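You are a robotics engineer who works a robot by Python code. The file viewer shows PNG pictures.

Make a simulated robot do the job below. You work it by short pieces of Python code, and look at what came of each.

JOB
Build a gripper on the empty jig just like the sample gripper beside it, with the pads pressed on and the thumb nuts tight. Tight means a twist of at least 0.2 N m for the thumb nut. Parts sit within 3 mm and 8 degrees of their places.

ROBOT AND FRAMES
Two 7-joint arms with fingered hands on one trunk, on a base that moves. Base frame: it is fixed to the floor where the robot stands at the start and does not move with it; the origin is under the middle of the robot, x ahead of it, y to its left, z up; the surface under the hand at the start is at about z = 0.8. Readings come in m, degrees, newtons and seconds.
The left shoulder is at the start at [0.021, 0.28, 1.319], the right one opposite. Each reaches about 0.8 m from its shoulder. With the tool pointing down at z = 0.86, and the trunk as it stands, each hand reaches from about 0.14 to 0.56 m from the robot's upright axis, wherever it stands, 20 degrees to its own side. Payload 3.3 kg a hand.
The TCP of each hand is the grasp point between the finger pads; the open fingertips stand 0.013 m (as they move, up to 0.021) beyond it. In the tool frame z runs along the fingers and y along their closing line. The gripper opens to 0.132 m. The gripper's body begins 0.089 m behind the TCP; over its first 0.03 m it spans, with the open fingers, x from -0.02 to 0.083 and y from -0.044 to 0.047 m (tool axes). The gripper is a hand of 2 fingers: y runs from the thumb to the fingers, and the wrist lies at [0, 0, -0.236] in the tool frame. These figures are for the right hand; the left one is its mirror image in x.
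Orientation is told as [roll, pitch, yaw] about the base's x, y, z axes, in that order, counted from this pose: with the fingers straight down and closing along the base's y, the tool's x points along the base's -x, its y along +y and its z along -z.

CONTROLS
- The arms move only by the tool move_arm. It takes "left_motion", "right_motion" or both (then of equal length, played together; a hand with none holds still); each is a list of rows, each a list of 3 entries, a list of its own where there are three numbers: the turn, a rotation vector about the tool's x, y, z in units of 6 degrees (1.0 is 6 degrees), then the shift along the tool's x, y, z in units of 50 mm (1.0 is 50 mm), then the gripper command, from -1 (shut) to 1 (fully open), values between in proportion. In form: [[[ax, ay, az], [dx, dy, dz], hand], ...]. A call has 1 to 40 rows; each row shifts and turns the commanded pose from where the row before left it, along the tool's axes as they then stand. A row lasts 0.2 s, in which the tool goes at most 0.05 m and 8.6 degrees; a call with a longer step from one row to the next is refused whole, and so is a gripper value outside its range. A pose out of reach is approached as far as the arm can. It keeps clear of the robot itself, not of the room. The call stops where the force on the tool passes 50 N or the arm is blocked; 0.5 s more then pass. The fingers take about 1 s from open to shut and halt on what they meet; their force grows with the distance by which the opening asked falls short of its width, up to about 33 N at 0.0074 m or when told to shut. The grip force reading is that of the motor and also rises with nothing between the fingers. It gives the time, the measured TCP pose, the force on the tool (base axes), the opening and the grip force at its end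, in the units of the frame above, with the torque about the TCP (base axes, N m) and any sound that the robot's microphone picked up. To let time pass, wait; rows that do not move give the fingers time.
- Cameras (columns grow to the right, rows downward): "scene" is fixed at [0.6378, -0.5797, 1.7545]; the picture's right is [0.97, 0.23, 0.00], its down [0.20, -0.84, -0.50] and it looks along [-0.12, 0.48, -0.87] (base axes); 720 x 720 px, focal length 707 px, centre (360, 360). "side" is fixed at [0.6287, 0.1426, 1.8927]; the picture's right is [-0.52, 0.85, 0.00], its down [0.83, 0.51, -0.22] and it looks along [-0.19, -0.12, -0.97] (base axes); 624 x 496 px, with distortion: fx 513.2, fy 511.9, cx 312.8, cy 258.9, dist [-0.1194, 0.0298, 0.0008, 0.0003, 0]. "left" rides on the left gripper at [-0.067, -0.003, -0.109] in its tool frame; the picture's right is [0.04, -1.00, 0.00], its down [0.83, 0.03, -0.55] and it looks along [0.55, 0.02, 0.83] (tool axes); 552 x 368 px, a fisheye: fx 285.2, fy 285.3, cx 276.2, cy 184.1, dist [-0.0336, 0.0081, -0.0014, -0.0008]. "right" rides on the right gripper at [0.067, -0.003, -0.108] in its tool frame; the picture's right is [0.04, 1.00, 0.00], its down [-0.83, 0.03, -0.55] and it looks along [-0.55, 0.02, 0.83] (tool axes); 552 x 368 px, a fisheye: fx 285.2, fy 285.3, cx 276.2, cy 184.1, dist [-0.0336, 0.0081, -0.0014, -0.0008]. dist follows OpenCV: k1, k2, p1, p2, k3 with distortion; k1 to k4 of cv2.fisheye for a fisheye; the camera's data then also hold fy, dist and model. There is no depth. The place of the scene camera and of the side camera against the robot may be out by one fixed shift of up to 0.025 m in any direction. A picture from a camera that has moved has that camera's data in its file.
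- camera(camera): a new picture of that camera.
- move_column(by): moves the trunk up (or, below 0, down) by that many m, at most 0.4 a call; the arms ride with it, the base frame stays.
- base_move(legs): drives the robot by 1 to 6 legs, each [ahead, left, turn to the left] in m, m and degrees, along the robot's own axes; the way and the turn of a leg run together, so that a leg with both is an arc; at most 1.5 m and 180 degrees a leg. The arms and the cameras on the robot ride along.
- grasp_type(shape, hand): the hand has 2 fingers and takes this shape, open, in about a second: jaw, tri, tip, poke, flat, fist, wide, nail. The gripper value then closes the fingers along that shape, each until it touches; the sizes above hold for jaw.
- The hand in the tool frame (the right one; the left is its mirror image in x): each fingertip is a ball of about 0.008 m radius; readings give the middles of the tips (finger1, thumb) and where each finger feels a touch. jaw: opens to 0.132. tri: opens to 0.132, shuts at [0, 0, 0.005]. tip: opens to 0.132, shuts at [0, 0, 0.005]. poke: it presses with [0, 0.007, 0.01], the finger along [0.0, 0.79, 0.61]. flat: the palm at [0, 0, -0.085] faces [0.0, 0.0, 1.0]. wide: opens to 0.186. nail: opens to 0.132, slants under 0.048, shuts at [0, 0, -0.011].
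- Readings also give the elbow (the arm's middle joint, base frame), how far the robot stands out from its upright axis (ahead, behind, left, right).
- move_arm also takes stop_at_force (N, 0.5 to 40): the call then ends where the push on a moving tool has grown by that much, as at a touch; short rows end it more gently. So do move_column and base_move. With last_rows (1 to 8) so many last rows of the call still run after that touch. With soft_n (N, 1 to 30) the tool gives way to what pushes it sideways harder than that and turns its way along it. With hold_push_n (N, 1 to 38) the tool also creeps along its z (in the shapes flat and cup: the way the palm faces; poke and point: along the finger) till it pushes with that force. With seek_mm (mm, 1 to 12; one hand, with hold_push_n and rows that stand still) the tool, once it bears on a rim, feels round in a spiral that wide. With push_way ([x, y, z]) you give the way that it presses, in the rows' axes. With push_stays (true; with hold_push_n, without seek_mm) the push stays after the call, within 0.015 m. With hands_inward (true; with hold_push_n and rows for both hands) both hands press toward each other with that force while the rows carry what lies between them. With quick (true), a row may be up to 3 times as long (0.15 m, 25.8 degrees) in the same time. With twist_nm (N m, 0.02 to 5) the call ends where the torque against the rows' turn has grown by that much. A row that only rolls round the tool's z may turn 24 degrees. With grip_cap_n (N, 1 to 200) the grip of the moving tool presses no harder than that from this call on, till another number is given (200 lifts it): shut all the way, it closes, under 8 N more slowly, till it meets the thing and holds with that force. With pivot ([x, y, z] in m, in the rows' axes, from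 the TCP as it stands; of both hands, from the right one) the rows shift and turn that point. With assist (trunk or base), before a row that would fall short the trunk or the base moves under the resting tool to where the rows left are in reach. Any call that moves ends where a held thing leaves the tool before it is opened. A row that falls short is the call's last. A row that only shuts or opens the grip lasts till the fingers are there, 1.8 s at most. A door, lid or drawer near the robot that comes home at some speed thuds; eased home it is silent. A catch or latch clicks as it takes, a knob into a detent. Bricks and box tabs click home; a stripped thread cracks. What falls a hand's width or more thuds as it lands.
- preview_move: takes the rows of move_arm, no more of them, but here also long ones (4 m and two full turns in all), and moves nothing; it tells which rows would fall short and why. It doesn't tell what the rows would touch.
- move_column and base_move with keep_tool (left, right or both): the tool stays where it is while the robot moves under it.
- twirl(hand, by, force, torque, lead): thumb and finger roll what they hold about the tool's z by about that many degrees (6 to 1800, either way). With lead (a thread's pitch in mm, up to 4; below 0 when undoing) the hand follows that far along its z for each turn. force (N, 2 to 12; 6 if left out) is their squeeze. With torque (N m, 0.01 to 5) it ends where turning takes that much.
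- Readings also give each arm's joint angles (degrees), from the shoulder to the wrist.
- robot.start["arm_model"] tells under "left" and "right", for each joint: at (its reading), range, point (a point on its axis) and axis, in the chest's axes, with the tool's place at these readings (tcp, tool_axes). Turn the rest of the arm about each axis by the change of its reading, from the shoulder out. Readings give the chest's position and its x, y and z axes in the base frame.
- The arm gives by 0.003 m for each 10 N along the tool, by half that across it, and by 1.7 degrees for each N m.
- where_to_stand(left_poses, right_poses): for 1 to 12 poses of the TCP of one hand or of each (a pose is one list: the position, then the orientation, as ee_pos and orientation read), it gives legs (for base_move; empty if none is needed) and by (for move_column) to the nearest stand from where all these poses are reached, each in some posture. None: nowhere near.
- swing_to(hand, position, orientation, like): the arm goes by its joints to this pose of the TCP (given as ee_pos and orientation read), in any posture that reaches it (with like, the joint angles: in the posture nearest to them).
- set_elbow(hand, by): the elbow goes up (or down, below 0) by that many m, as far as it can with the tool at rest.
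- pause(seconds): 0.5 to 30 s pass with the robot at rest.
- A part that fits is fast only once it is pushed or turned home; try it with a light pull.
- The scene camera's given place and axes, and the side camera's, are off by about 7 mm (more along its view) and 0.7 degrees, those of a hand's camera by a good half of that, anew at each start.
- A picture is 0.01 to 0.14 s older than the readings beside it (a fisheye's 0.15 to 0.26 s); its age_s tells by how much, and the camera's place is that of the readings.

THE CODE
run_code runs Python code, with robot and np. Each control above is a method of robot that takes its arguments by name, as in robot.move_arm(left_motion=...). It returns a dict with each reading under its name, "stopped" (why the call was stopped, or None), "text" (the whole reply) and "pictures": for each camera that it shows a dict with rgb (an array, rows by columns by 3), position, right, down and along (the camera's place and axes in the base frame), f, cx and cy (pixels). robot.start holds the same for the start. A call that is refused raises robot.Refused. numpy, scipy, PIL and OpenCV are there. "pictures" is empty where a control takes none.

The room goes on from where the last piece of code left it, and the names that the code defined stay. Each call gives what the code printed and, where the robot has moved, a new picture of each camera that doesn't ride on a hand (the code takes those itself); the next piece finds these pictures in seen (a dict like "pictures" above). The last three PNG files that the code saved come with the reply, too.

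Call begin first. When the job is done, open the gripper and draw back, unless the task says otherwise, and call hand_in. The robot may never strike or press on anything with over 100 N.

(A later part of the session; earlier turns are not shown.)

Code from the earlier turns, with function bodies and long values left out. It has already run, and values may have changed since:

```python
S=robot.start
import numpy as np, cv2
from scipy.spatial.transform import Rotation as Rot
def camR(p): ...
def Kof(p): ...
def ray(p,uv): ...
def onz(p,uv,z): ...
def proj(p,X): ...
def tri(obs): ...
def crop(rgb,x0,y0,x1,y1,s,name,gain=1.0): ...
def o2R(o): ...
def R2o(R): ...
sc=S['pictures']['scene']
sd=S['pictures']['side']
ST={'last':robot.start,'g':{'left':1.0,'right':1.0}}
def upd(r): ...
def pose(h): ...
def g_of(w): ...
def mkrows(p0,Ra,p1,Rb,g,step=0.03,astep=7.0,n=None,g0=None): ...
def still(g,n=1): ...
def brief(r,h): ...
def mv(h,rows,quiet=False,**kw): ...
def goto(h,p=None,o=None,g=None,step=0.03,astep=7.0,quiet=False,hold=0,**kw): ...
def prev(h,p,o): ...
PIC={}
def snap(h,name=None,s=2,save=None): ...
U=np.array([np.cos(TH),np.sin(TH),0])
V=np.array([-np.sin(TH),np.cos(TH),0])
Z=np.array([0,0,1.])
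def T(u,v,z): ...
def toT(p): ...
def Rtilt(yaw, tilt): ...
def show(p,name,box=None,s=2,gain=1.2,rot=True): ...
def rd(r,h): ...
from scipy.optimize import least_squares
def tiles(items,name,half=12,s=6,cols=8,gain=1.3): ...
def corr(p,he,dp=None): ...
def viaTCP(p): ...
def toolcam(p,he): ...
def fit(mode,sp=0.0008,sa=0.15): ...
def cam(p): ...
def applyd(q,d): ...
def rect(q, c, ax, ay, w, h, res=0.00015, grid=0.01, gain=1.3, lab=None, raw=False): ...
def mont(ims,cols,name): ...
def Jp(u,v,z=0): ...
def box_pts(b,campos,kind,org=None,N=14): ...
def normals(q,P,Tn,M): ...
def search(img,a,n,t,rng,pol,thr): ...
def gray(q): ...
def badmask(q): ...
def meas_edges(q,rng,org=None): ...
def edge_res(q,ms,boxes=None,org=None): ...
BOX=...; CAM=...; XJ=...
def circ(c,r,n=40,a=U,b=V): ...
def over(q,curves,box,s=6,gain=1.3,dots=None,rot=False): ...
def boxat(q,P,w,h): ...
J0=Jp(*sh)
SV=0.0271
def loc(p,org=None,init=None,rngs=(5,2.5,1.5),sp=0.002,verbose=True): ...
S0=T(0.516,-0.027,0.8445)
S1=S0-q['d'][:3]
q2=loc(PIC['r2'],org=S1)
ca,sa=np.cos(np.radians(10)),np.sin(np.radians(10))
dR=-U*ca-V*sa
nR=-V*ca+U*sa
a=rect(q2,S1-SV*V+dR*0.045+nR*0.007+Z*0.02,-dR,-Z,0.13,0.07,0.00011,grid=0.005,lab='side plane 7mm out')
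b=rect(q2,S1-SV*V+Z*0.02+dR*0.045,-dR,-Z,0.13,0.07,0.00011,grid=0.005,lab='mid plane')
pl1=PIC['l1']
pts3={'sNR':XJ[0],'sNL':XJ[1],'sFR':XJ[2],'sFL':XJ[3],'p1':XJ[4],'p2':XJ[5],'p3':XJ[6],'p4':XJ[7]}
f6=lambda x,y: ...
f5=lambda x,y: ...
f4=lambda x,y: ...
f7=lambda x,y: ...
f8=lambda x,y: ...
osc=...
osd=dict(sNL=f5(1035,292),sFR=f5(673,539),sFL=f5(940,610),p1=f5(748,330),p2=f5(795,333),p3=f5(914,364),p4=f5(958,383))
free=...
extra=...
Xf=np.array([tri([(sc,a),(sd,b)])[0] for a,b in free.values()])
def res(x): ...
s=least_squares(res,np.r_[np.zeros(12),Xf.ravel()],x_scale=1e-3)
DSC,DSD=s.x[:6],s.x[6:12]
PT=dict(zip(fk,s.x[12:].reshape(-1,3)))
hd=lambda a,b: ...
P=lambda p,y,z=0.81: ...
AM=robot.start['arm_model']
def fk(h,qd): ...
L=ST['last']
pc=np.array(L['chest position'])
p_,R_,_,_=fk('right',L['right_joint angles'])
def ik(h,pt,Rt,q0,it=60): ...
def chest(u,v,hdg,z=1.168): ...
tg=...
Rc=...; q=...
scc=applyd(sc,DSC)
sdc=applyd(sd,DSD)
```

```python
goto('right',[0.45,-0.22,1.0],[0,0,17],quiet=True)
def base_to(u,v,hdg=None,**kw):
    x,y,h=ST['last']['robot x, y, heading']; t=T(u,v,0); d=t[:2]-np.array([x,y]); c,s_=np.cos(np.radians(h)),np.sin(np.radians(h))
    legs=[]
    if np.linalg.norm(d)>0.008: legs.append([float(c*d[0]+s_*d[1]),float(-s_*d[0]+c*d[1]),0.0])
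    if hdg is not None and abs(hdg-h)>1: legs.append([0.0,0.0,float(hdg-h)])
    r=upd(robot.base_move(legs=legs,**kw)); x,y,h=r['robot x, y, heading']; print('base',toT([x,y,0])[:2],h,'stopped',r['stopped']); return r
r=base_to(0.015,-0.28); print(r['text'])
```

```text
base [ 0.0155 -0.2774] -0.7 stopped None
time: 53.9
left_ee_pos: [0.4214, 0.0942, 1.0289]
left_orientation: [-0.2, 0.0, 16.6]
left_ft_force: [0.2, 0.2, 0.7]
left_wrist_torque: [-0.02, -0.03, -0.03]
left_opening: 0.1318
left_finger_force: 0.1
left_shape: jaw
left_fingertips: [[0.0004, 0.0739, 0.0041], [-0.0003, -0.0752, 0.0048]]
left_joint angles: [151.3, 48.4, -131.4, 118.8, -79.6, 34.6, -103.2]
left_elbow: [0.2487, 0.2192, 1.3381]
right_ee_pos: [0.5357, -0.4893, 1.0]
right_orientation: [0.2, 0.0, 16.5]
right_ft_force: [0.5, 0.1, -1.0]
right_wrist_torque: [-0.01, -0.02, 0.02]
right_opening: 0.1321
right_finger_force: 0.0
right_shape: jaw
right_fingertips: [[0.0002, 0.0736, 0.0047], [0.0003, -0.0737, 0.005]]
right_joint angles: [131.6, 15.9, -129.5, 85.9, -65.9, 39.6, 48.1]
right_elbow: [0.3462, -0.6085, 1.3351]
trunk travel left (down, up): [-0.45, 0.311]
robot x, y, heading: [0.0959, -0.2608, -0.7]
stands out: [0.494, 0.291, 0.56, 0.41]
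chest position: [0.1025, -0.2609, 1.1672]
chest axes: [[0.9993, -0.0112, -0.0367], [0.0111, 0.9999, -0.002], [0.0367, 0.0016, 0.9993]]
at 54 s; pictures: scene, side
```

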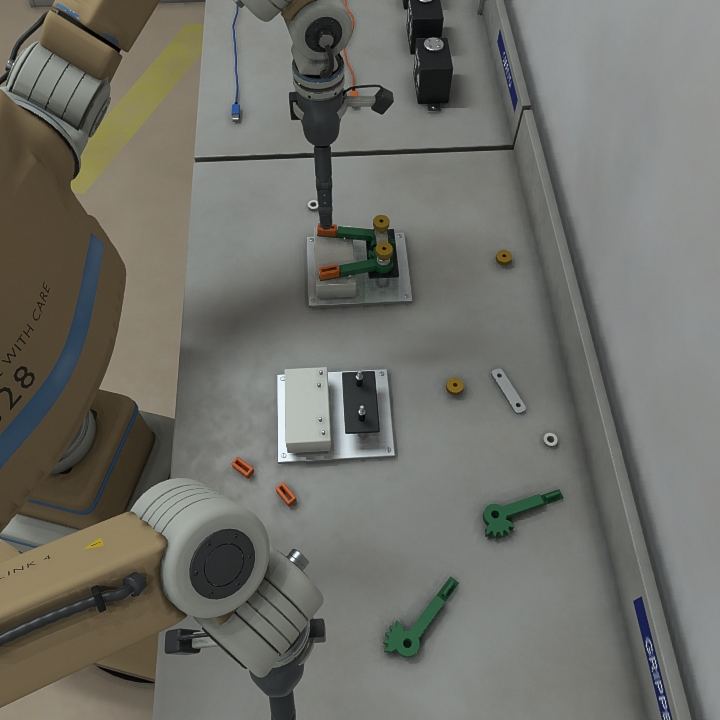

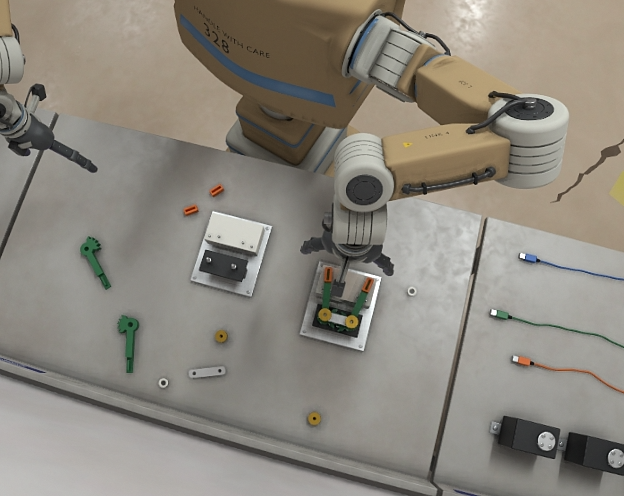

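```python
crop(seen['scene']['rgb'],0,370,220,600,5,'a.png',1.4); crop(seen['side']['rgb'],210,70,370,190,7,'b.png',1.2)
for z in (0.74,0.78): print(z,toT(onz(scc,[(137,403),(101,511)],z)),toT(onz(sdc,[(236,112),(299,151),(322,128)],z)))
```

```text
0.74 [[ 0.1218 -0.2126  0.74  ]
 [ 0.0867 -0.3839  0.74  ]] [[ 0.0648 -0.391   0.74  ]
 [ 0.1277 -0.2104  0.74  ]
 [ 0.0532 -0.172   0.74  ]]
0.78 [[ 0.1342 -0.2335  0.78  ]
 [ 0.1005 -0.3979  0.78  ]] [[ 0.0845 -0.379   0.78  ]
 [ 0.1452 -0.2047  0.78  ]
 [ 0.0733 -0.1675  0.78  ]]
at 54 s; pictures: a.png, b.png
```

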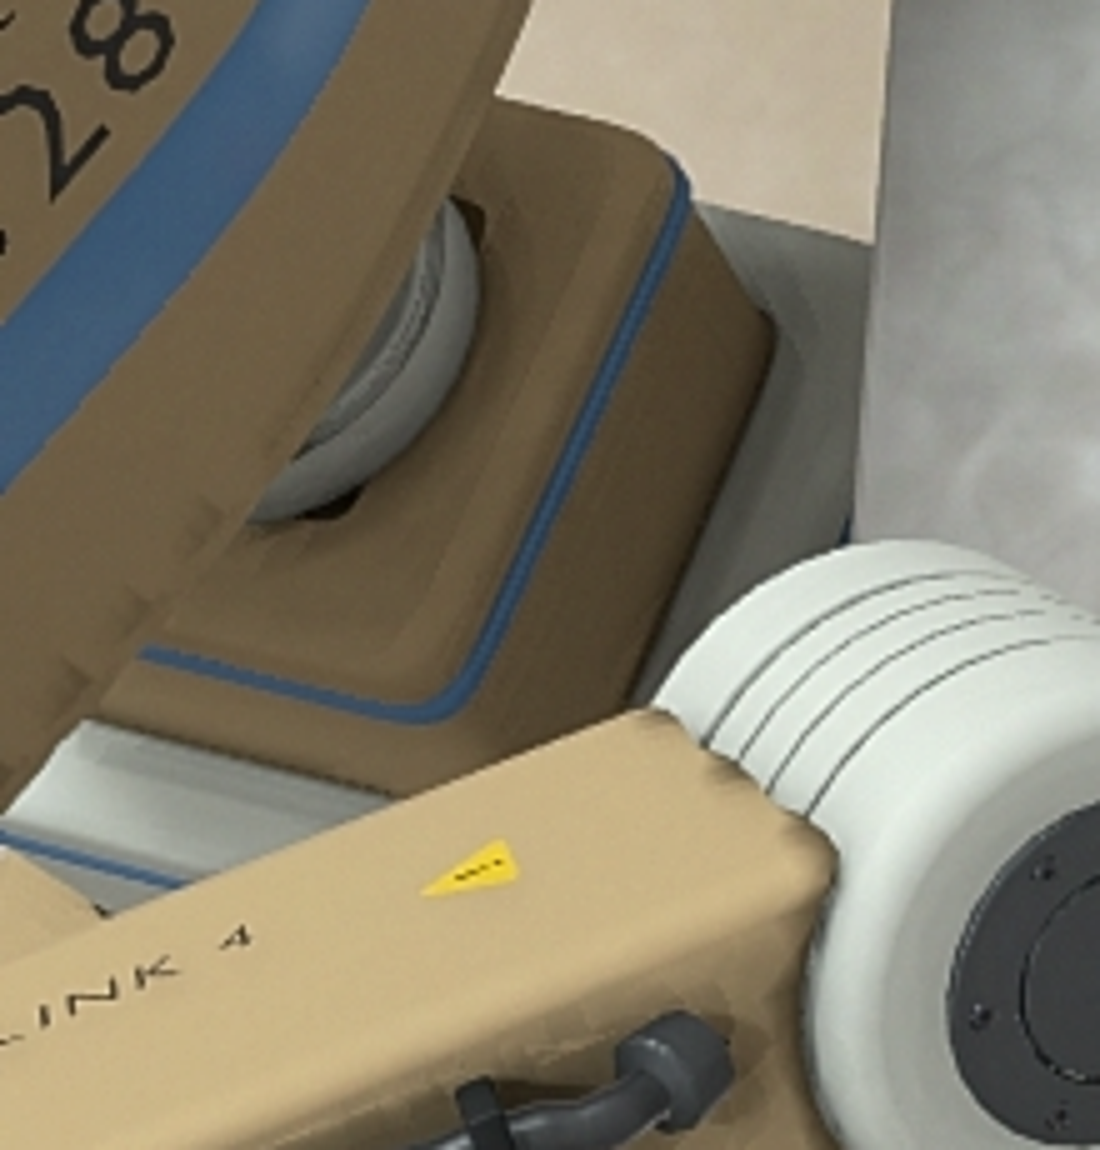

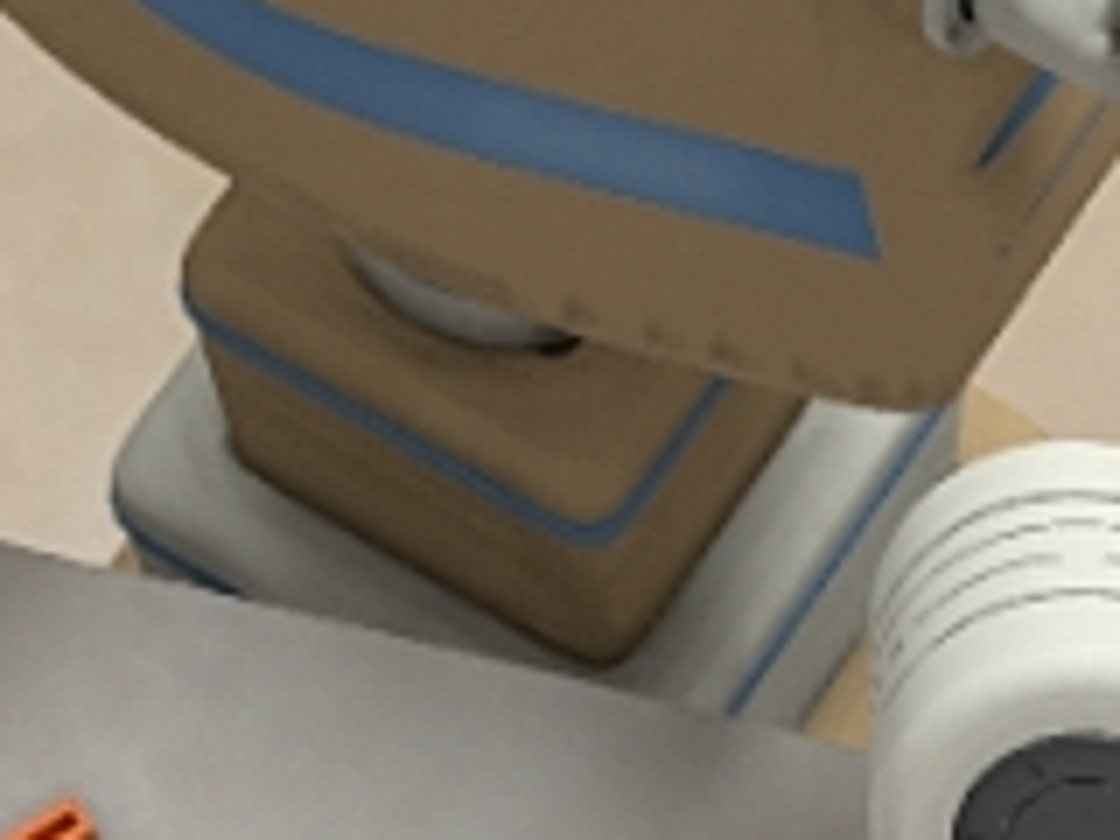

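```python
r=base_to(0.0155,-0.2774,60); brief(r,'right'); print(r['right_joint angles'],r['stands out'])
for k in ('f1','f2','spA','link','jig','jigh'):
    p,y=tg[k]; print(k,prev('right',p,[0,0,y]).split('\n')[0])
```

```text
base [ 0.0109 -0.2795] 59.0 stopped None
right t 56.8 pos [0.513, 0.0068, 1.0004] ori [0.3, 0.1, 76.2] F [-0.4, -0.6, 0.4] T [-0.01, -0.01, -0.02] open 0.1321 gf 0.1 stopped: None
[131.5, 15.8, -129.6, 85.7, -65.9, 39.7, 48.0] [0.495, 0.297, 0.559, 0.41]
f1 every row is in reach
f2 right hand would fall short: row 9, 10, 11 (row 9: joint 3, 5 at its end (1 is at the shoulder); short by 0.04 m and 1.0 degrees; another posture of the arm reaches the last pose; with assist the robot looks for a place from which the rows are in reach)
spA right hand would fall short: row 9 (row 9: joint 3 at its end (1 is at the shoulder); short by 0.019 m and 3.0 degrees; another posture of the arm reaches the last pose; with assist the robot looks for a place from which the rows are in reach)
link every row is in reach
jig every row is in reach
jigh every row is in reach
at 57 s; pictures: scene, side
```

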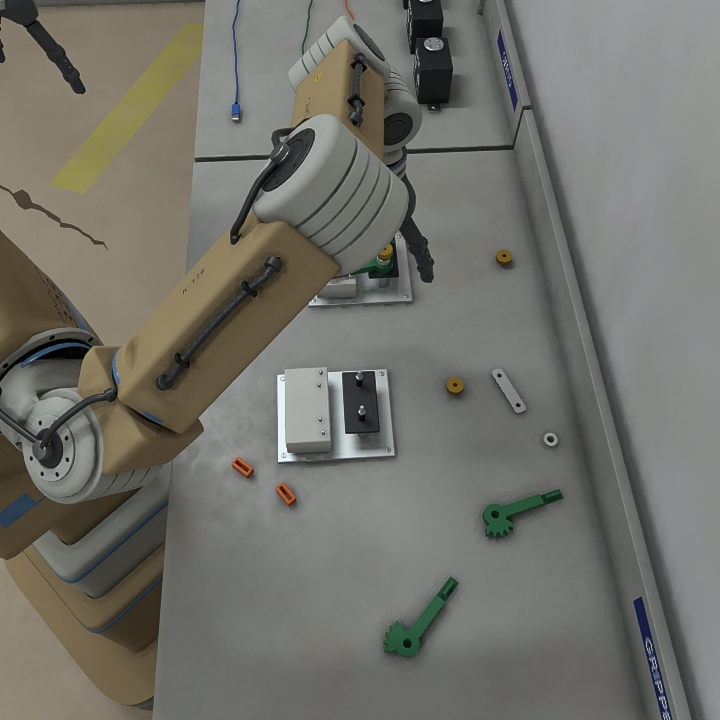

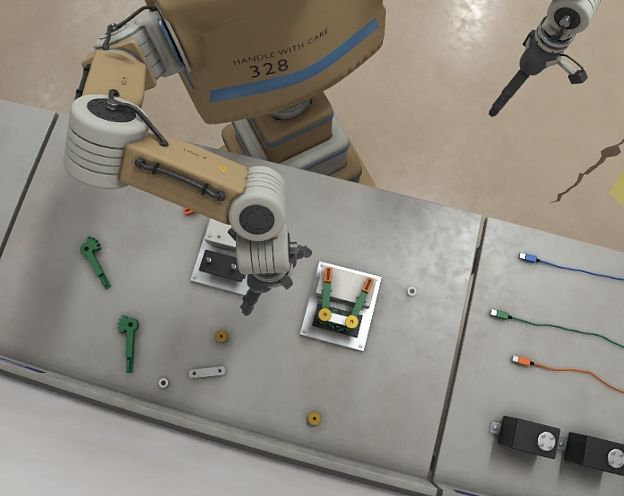

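```python
goto('right',T(0.44,-0.28,0.93),[0,0,32],hold=4)
p=snap('right','k1'); q=loc(p,rngs=(10,5,2.5,1.5),sp=0.005); print(ST['last']['right_joint angles'])
a=over(q,[box_pts(b,q['position'],k)[0] for k,b in BOX.items()]+[circ(Jp(0,s*SV,0.0215),0.005,24) for s in(-1,1)],(140,0,420,240),4); a.save('a.png')
goto('right',T(0.66,-0.438,0.93),[0,0,32],quiet=True)
goto('right',T(0.665,-0.436,0.85),[0,0,32],hold=4); print(ST['last']['right_joint angles'])
p=snap('right','f1a'); show(p,'b.png')
q=cam(p); c=PT['f1hub'].copy(); c[2]=0.8135; d1=np.array([np.cos(np.radians(32)),np.sin(np.radians(32)),0]); n1=np.cross(Z,d1)
rect(q,c+0.04*d1,d1,-n1,0.15,0.09,0.00013).save('c.png')
```

```text
right t 59.6 pos [0.5028, -0.1396, 0.927] ori [0.2, -0.1, 32.3] F [-0.6, 1.4, 0.5] T [0.0, -0.01, 0.0] open 0.1321 gf 0.2 stopped: None
loc d mm [-1.56 -1.23 -0.15] deg [-0.02 -0.01 -0.09] n 94 inl 91 med 0.08
[129.2, 42.9, -123.3, 129.5, -68.2, 16.2, 108.8]
right t 64.4 pos [0.7635, -0.2234, 0.8506] ori [-0.2, 0.0, 31.9] F [0.1, 0.9, 0.2] T [-0.04, -0.02, 0.03] open 0.1321 gf 0.1 stopped: None
[114.0, 61.5, -132.4, 73.9, -70.8, 16.0, 38.5]
at 64 s; pictures: scene, side, a.png, b.png, c.png
```

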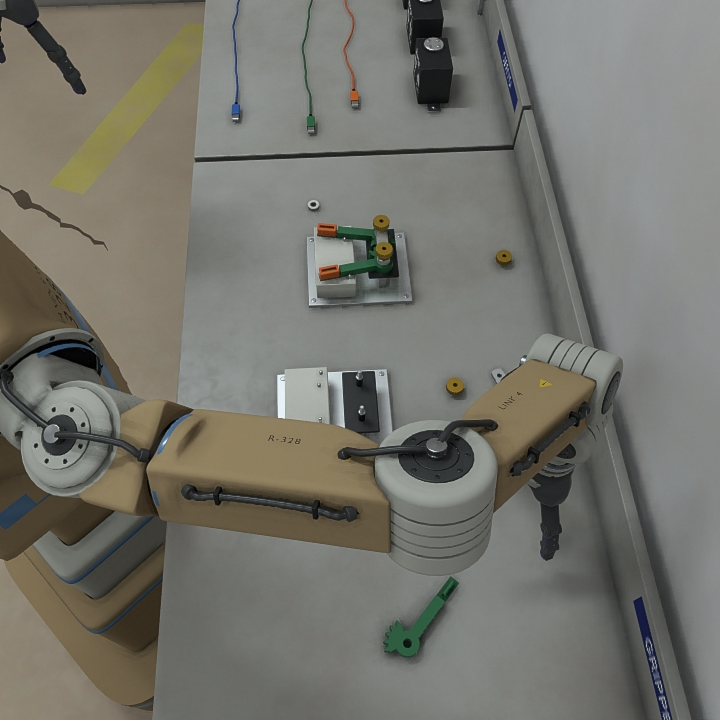

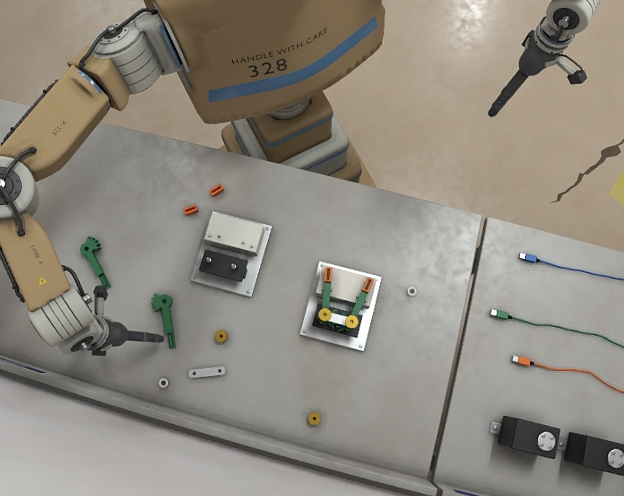

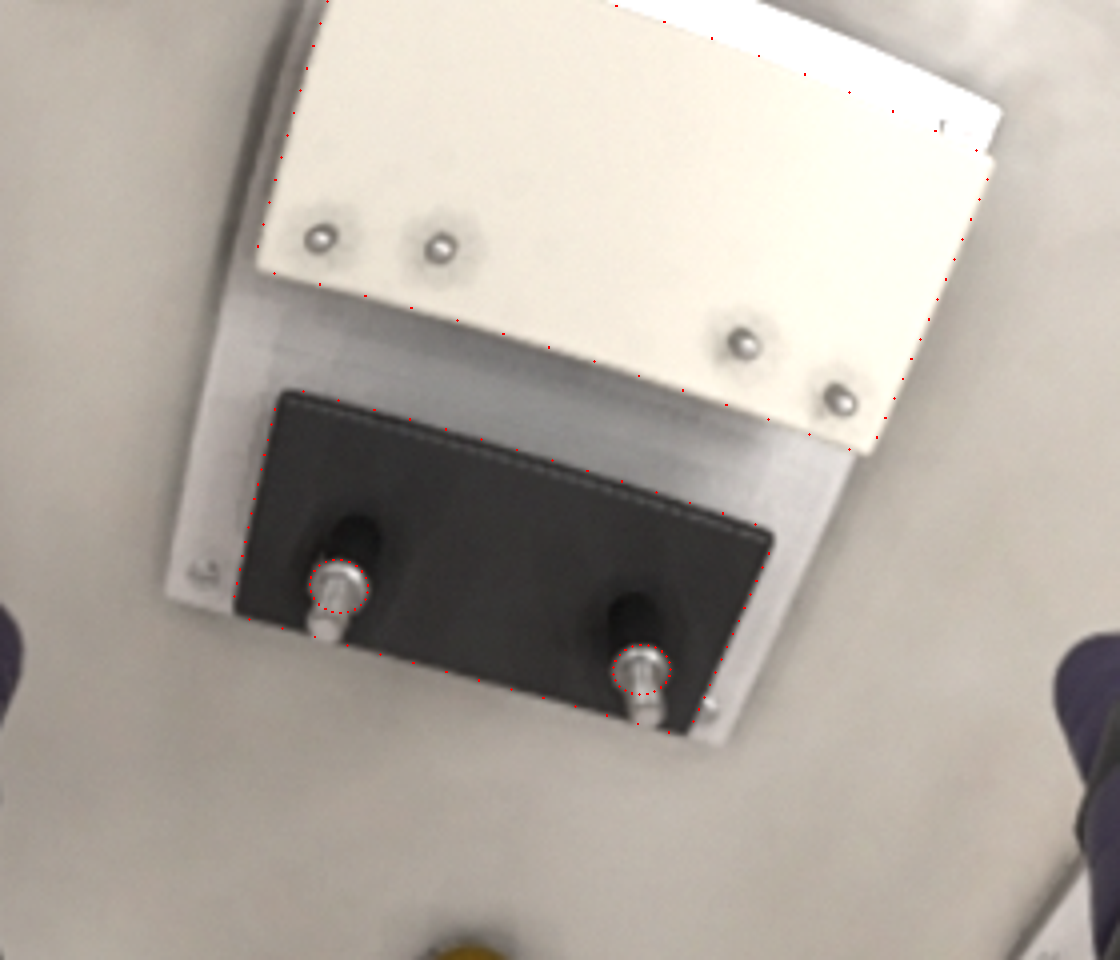

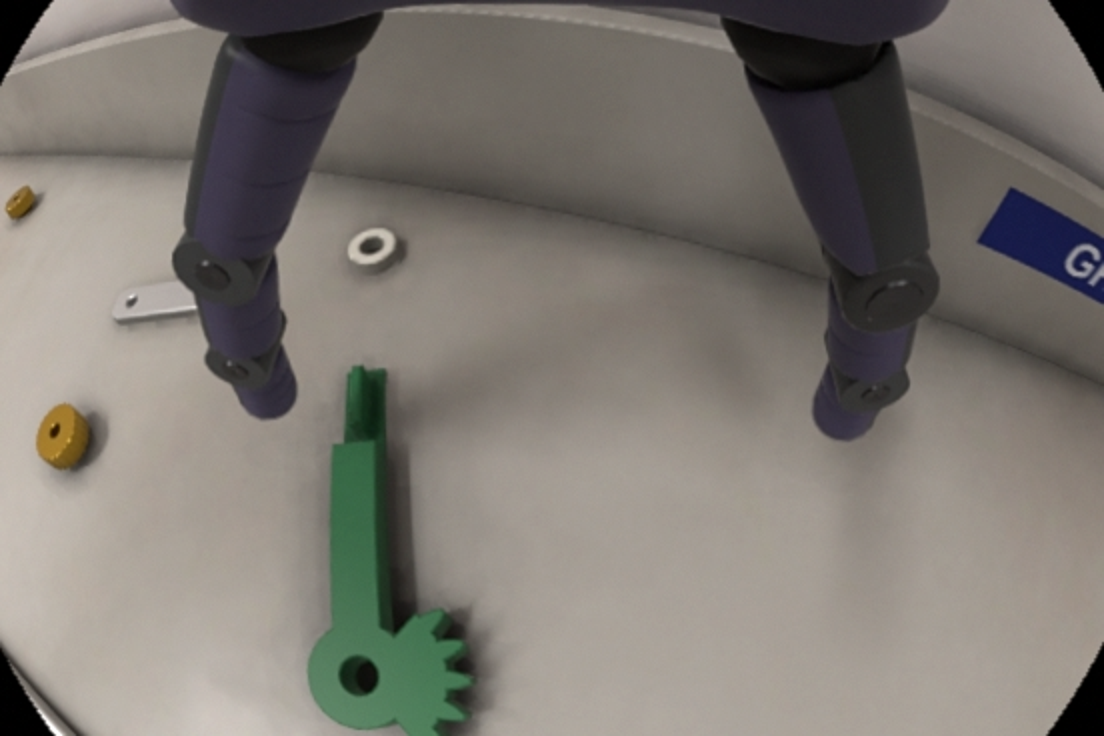

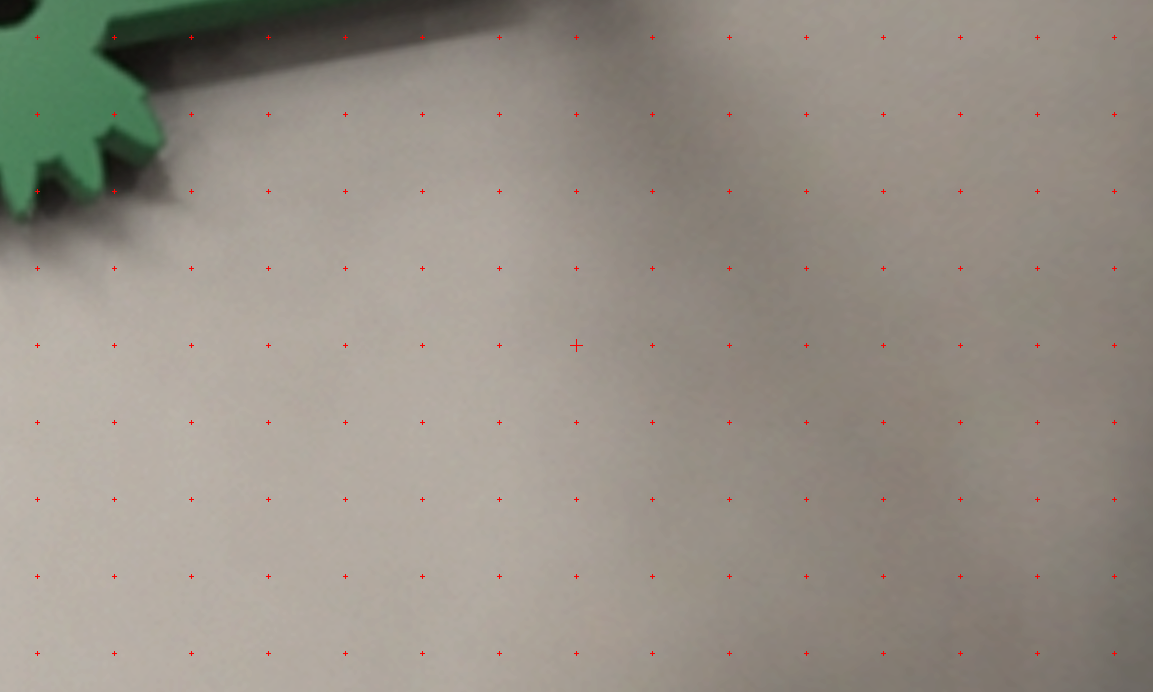

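```python
print(ST['last']['text'])
show(PIC['k1'],'a.png')
a=S['pictures']['side']['rgb']; b=seen['side']['rgb']
mont([crop(a,60,170,440,450,3,None),crop(b,60,170,440,450,3,None)],1,'b.png')
q=cam(PIC['f1a']); h=onz(q,(552-358/2-.5,368-675/2-.5),0.8135); print('hub now',h,toT(h),'before',toT(PT['f1hub']))
qk=cam(PIC['k1']); print(proj(qk,PT['f1hub']),proj(qk,h))
```

```text
time: 64.4
left_ee_pos: [-0.0468, 0.2004, 1.03]
left_orientation: [0.0, 0.0, 76.3]
left_ft_force: [-0.9, 0.7, 0.4]
left_mean force: [0.24, -0.01, -0.37]
left_wrist_torque: [-0.05, 0.01, 0.0]
left_opening: 0.1318
left_finger_force: 0.1
left_shape: jaw
left_fingertips: [[0.0004, 0.0739, 0.0041], [-0.0003, -0.0752, 0.0048]]
left_joint angles: [150.8, 48.4, -131.5, 118.7, -79.3, 34.2, -103.1]
left_elbow: [-0.2461, 0.1155, 1.3403]
right_ee_pos: [0.7635, -0.2234, 0.8506]
right_orientation: [-0.2, 0.0, 31.9]
right_ft_force: [0.1, 0.9, 0.2]
right_mean force: [0.28, 0.37, -0.28]
right_wrist_torque: [-0.04, -0.02, 0.03]
right_opening: 0.1321
right_finger_force: 0.1
right_shape: jaw
right_fingertips: [[0.0002, 0.0736, 0.0047], [0.0003, -0.0737, 0.005]]
right_joint angles: [114.0, 61.5, -132.4, 73.9, -70.8, 16.0, 38.5]
right_elbow: [0.636, -0.3801, 1.2158]
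right joints allow a turn about the tool's z of: [140.0, -210.0]
trunk travel left (down, up): [-0.45, 0.311]
robot x, y, heading: [0.0921, -0.2641, 59.0]
stands out: [0.425, 0.297, 0.556, 0.634]
chest position: [0.0993, -0.2539, 1.1696]
chest axes: [[0.5135, 0.8573, -0.0359], [-0.8579, 0.5139, 0.0007], [0.0191, 0.0305, 0.9994]]
hub now [ 0.6823 -0.2186  0.8135] [ 0.5886 -0.4085  0.8135] before [ 0.6342 -0.4449  0.8123]
[ 99.2108 219.6899] [122.5583 199.8703]
at 64 s; pictures: a.png, b.png
```

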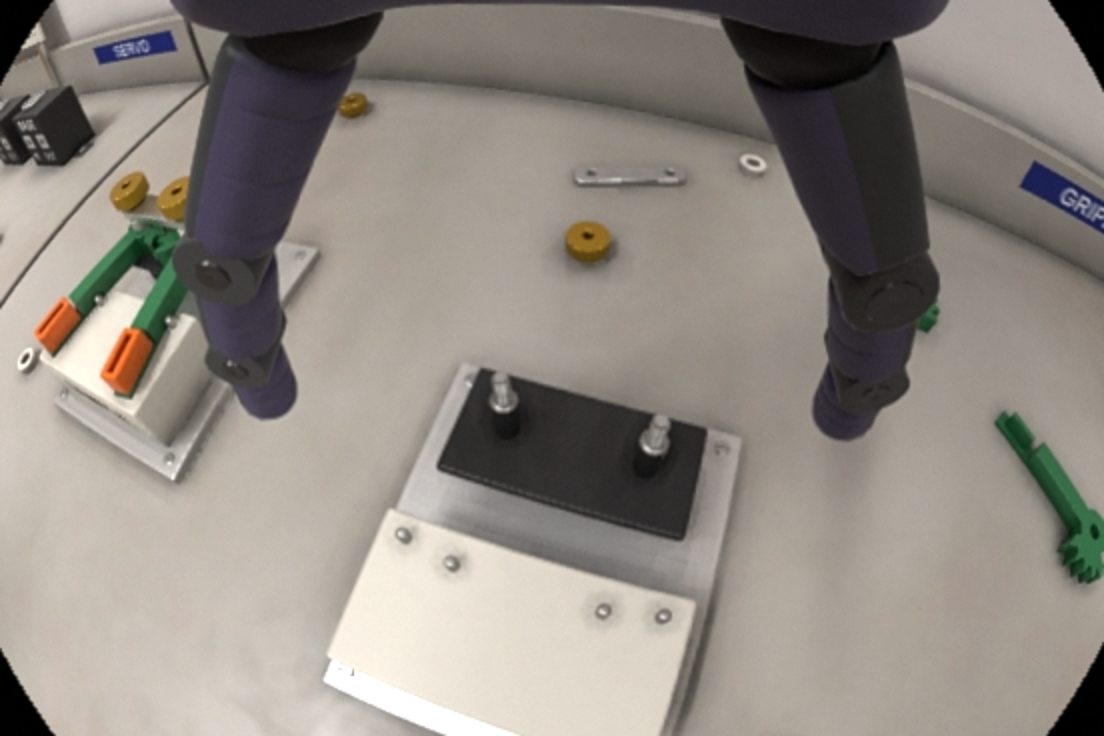

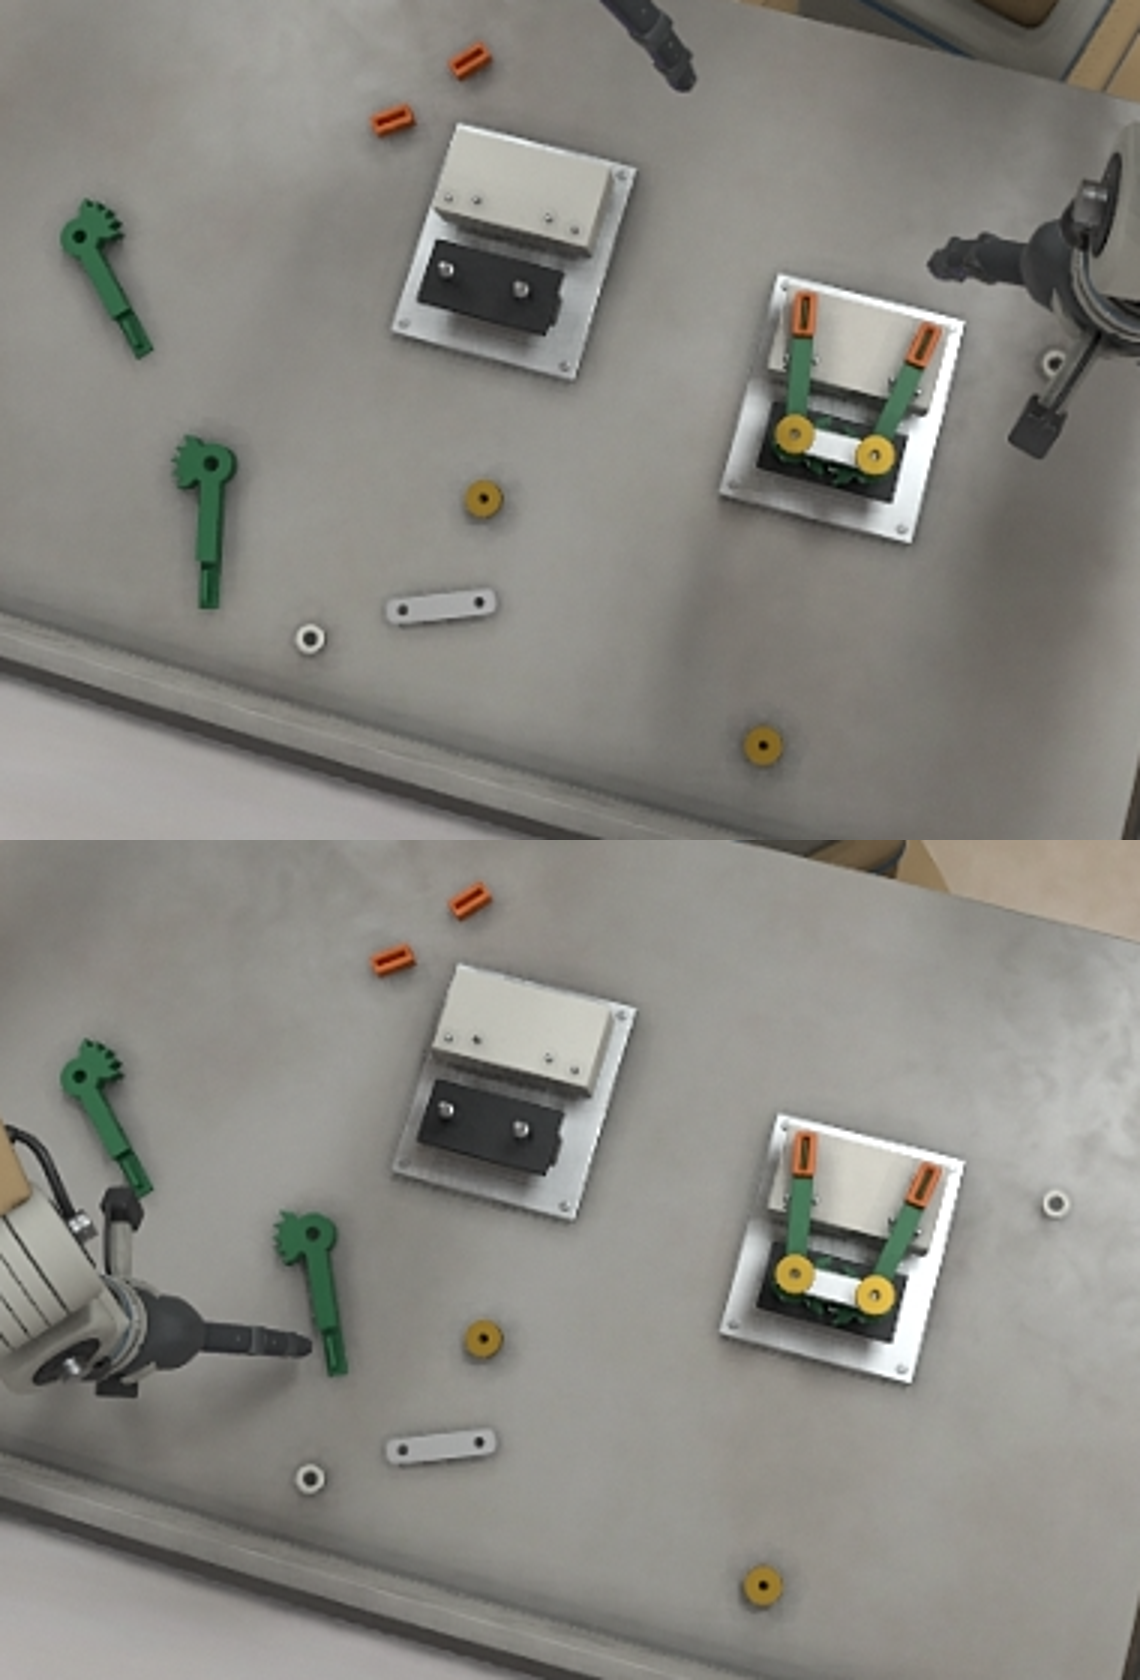

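```python
e=onz(q,(552-354/2-.5,368-443/2-.5),0.8135); y1=hd(h,e); print(y1,np.linalg.norm(e-h))
def dv(y): return np.array([np.cos(np.radians(y)),np.sin(np.radians(y)),0])
g=h+0.030*dv(y1); g[2]=0.85
goto('right',g,[0,0,y1],g=g_of(0.05),hold=5)
p=snap('right','f1b'); show(p,'a.png'); q=cam(p)
mont([rect(q,h+0.04*dv(y1),dv(y1),-dv(y1+90),0.15,0.08,0.00013,grid=0.005),rect(cam(PIC['f1a']),h+0.04*dv(y1),dv(y1),-dv(y1+90),0.15,0.08,0.00013,grid=0.005)],1,'b.png')
print(ST['last']['right_fingertips'],ST['last']['right_joint angles'])
```

```text
42.131769190573074 0.06840893014880249
right t 66.4 pos [0.7044, -0.1992, 0.8494] ori [0.3, -0.2, 42.0] F [0.7, 0.0, 0.3] T [-0.04, 0.0, -0.05] open 0.0394 gf 0.0 stopped: None
[[-0.0002, 0.0214, 0.0035], [-0.0002, -0.0284, 0.0038]] [114.9, 63.3, -128.4, 91.4, -71.7, 9.6, 43.3]
at 67 s; pictures: scene, side, a.png, b.png
```

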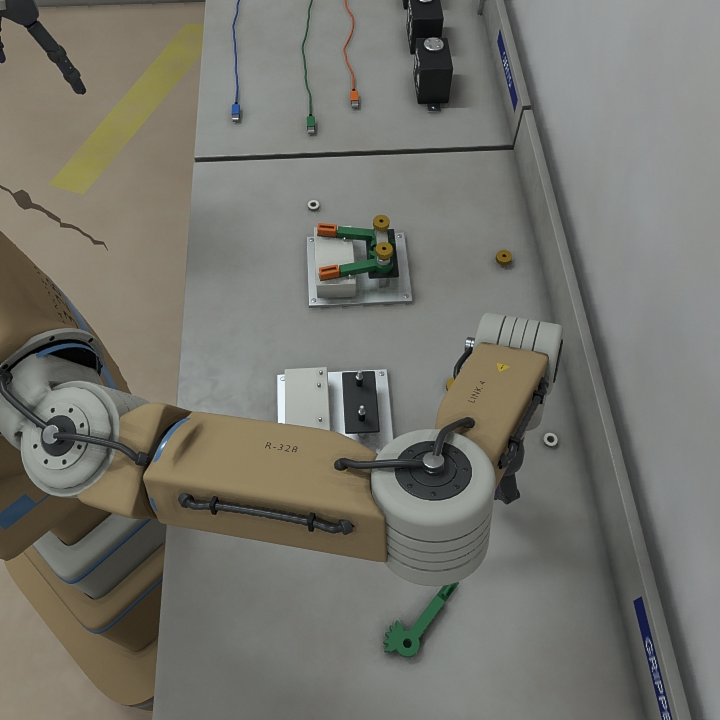

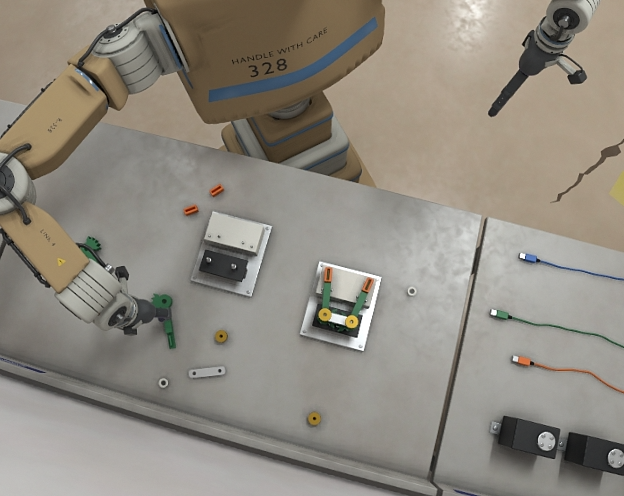

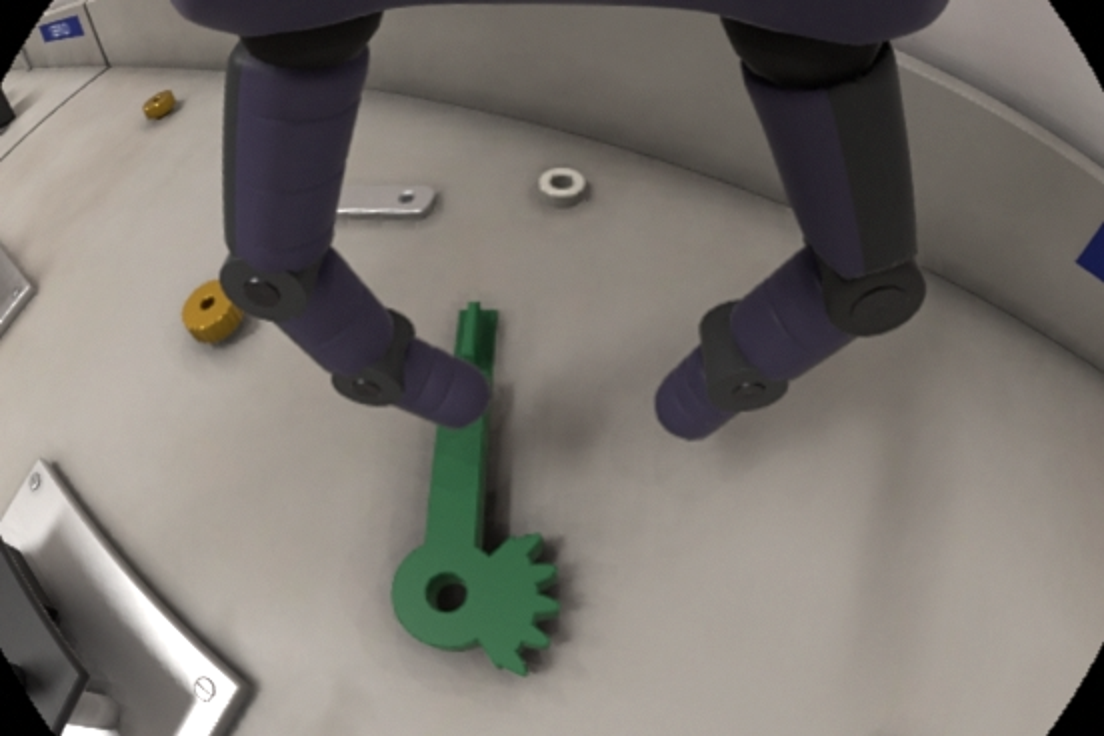

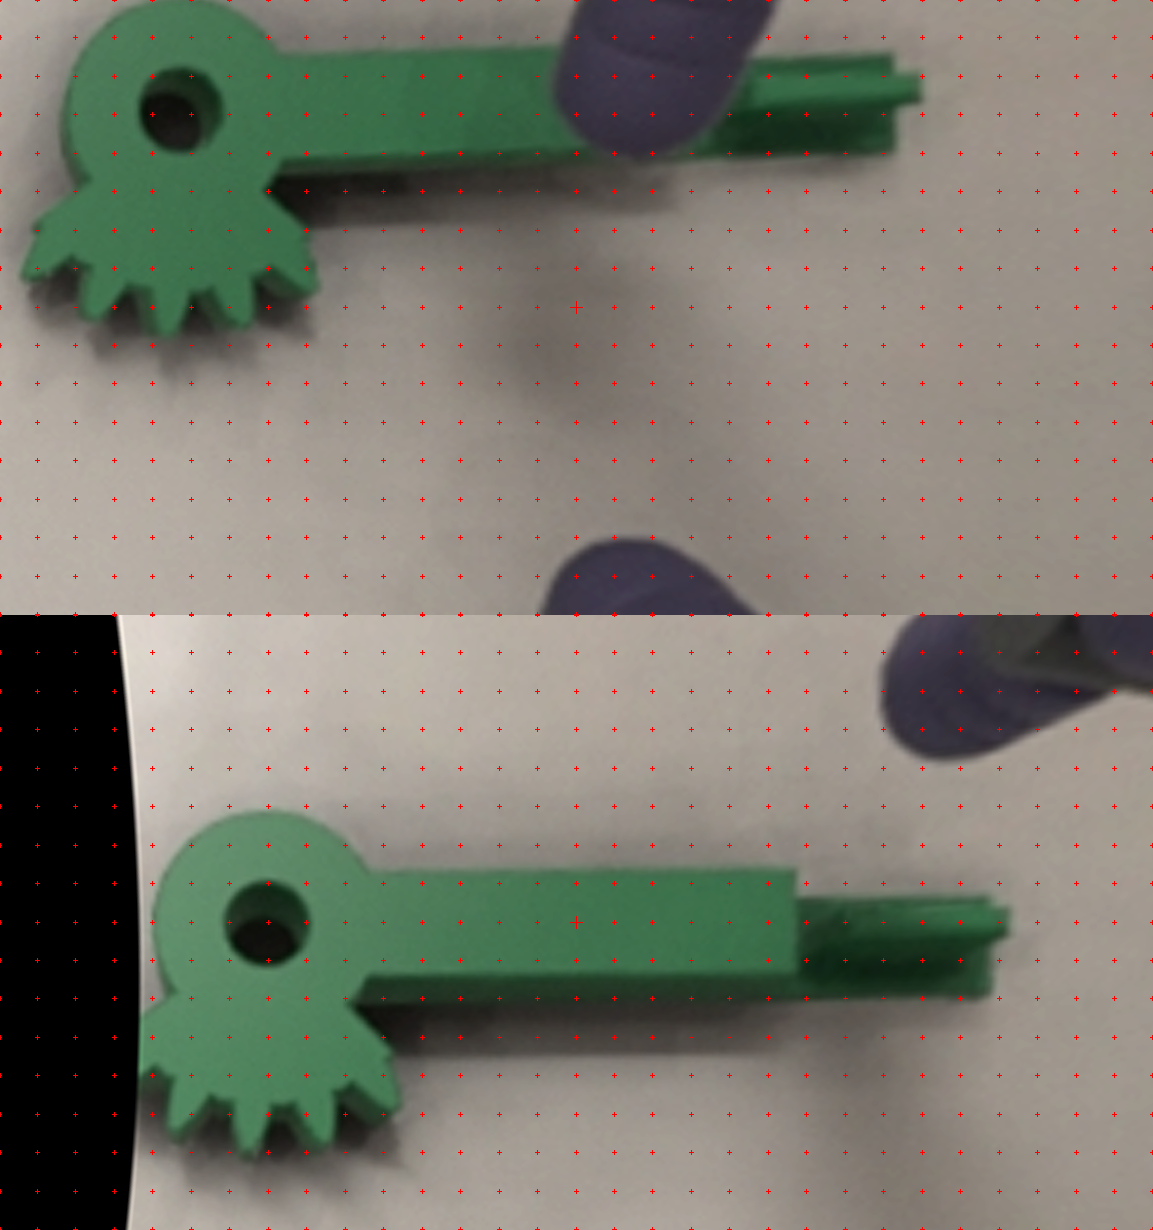

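```python
r=upd(robot.pause(seconds=2)); print(r['right_opening'],r['right_fingertips'])
p=snap('right','f1c'); print(np.abs(p['rgb'].astype(int)-PIC['f1b']['rgb'])[40:110,280:360].mean())
ims=[]
for shp in ('jaw','tip','nail'):
    r=upd(robot.grasp_type(shape=shp,hand='right'))
    for w in (0.05,0.035,0.025,0.014):
        r=mv('right',still(g_of(w),3),quiet=True); print(shp,w,r['right_opening'],r['right_fingertips'],r['right_finger_force'])
    ims.append(crop(snap('right')['rgb'],60,40,500,368,1,None,1.3).rotate(180))
mont(ims,3,'a.png')
```

```text
0.0494 [[0.0002, 0.0331, 0.0051], [-0.0002, -0.0335, 0.0048]]
1.0922023809523809
jaw 0.05 0.0492 [[-0.0006, 0.0326, 0.0051], [0.0, -0.0333, 0.0039]] 0.1
jaw 0.035 0.0343 [[0.0004, 0.0251, 0.0049], [-0.0006, -0.0251, 0.0037]] 0.1
jaw 0.025 0.0243 [[-0.0007, 0.0205, 0.0054], [0.0002, -0.0211, 0.0046]] 0.0
jaw 0.014 0.013 [[-0.0003, 0.0151, 0.0052], [-0.0002, -0.014, 0.0054]] 0.0
tip 0.05 0.0499 [[0.0001, 0.0327, 0.005], [0.0, -0.0322, 0.0042]] 0.2
tip 0.035 0.0343 [[-0.0001, 0.0246, 0.0049], [0.0002, -0.0261, 0.0055]] 0.0
tip 0.025 0.0236 [[0.0001, 0.0187, 0.0049], [0.0004, -0.0205, 0.0045]] 0.1
tip 0.014 0.0137 [[0.0005, 0.014, 0.0049], [-0.0001, -0.0151, 0.0034]] 0.1
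nail 0.05 0.0504 [[0.0002, 0.0319, -0.0101], [0.0006, -0.0341, -0.0099]] 0.0
nail 0.035 0.0335 [[0.0, 0.0252, -0.0102], [0.0003, -0.0262, -0.0114]] 0.0
nail 0.025 0.023 [[-0.0002, 0.0198, -0.011], [-0.0006, -0.021, -0.012]] 0.0
nail 0.014 0.0144 [[-0.0003, 0.0149, -0.0103], [0.0006, -0.0166, -0.0122]] 0.2
at 89 s; pictures: scene, side, a.png
```

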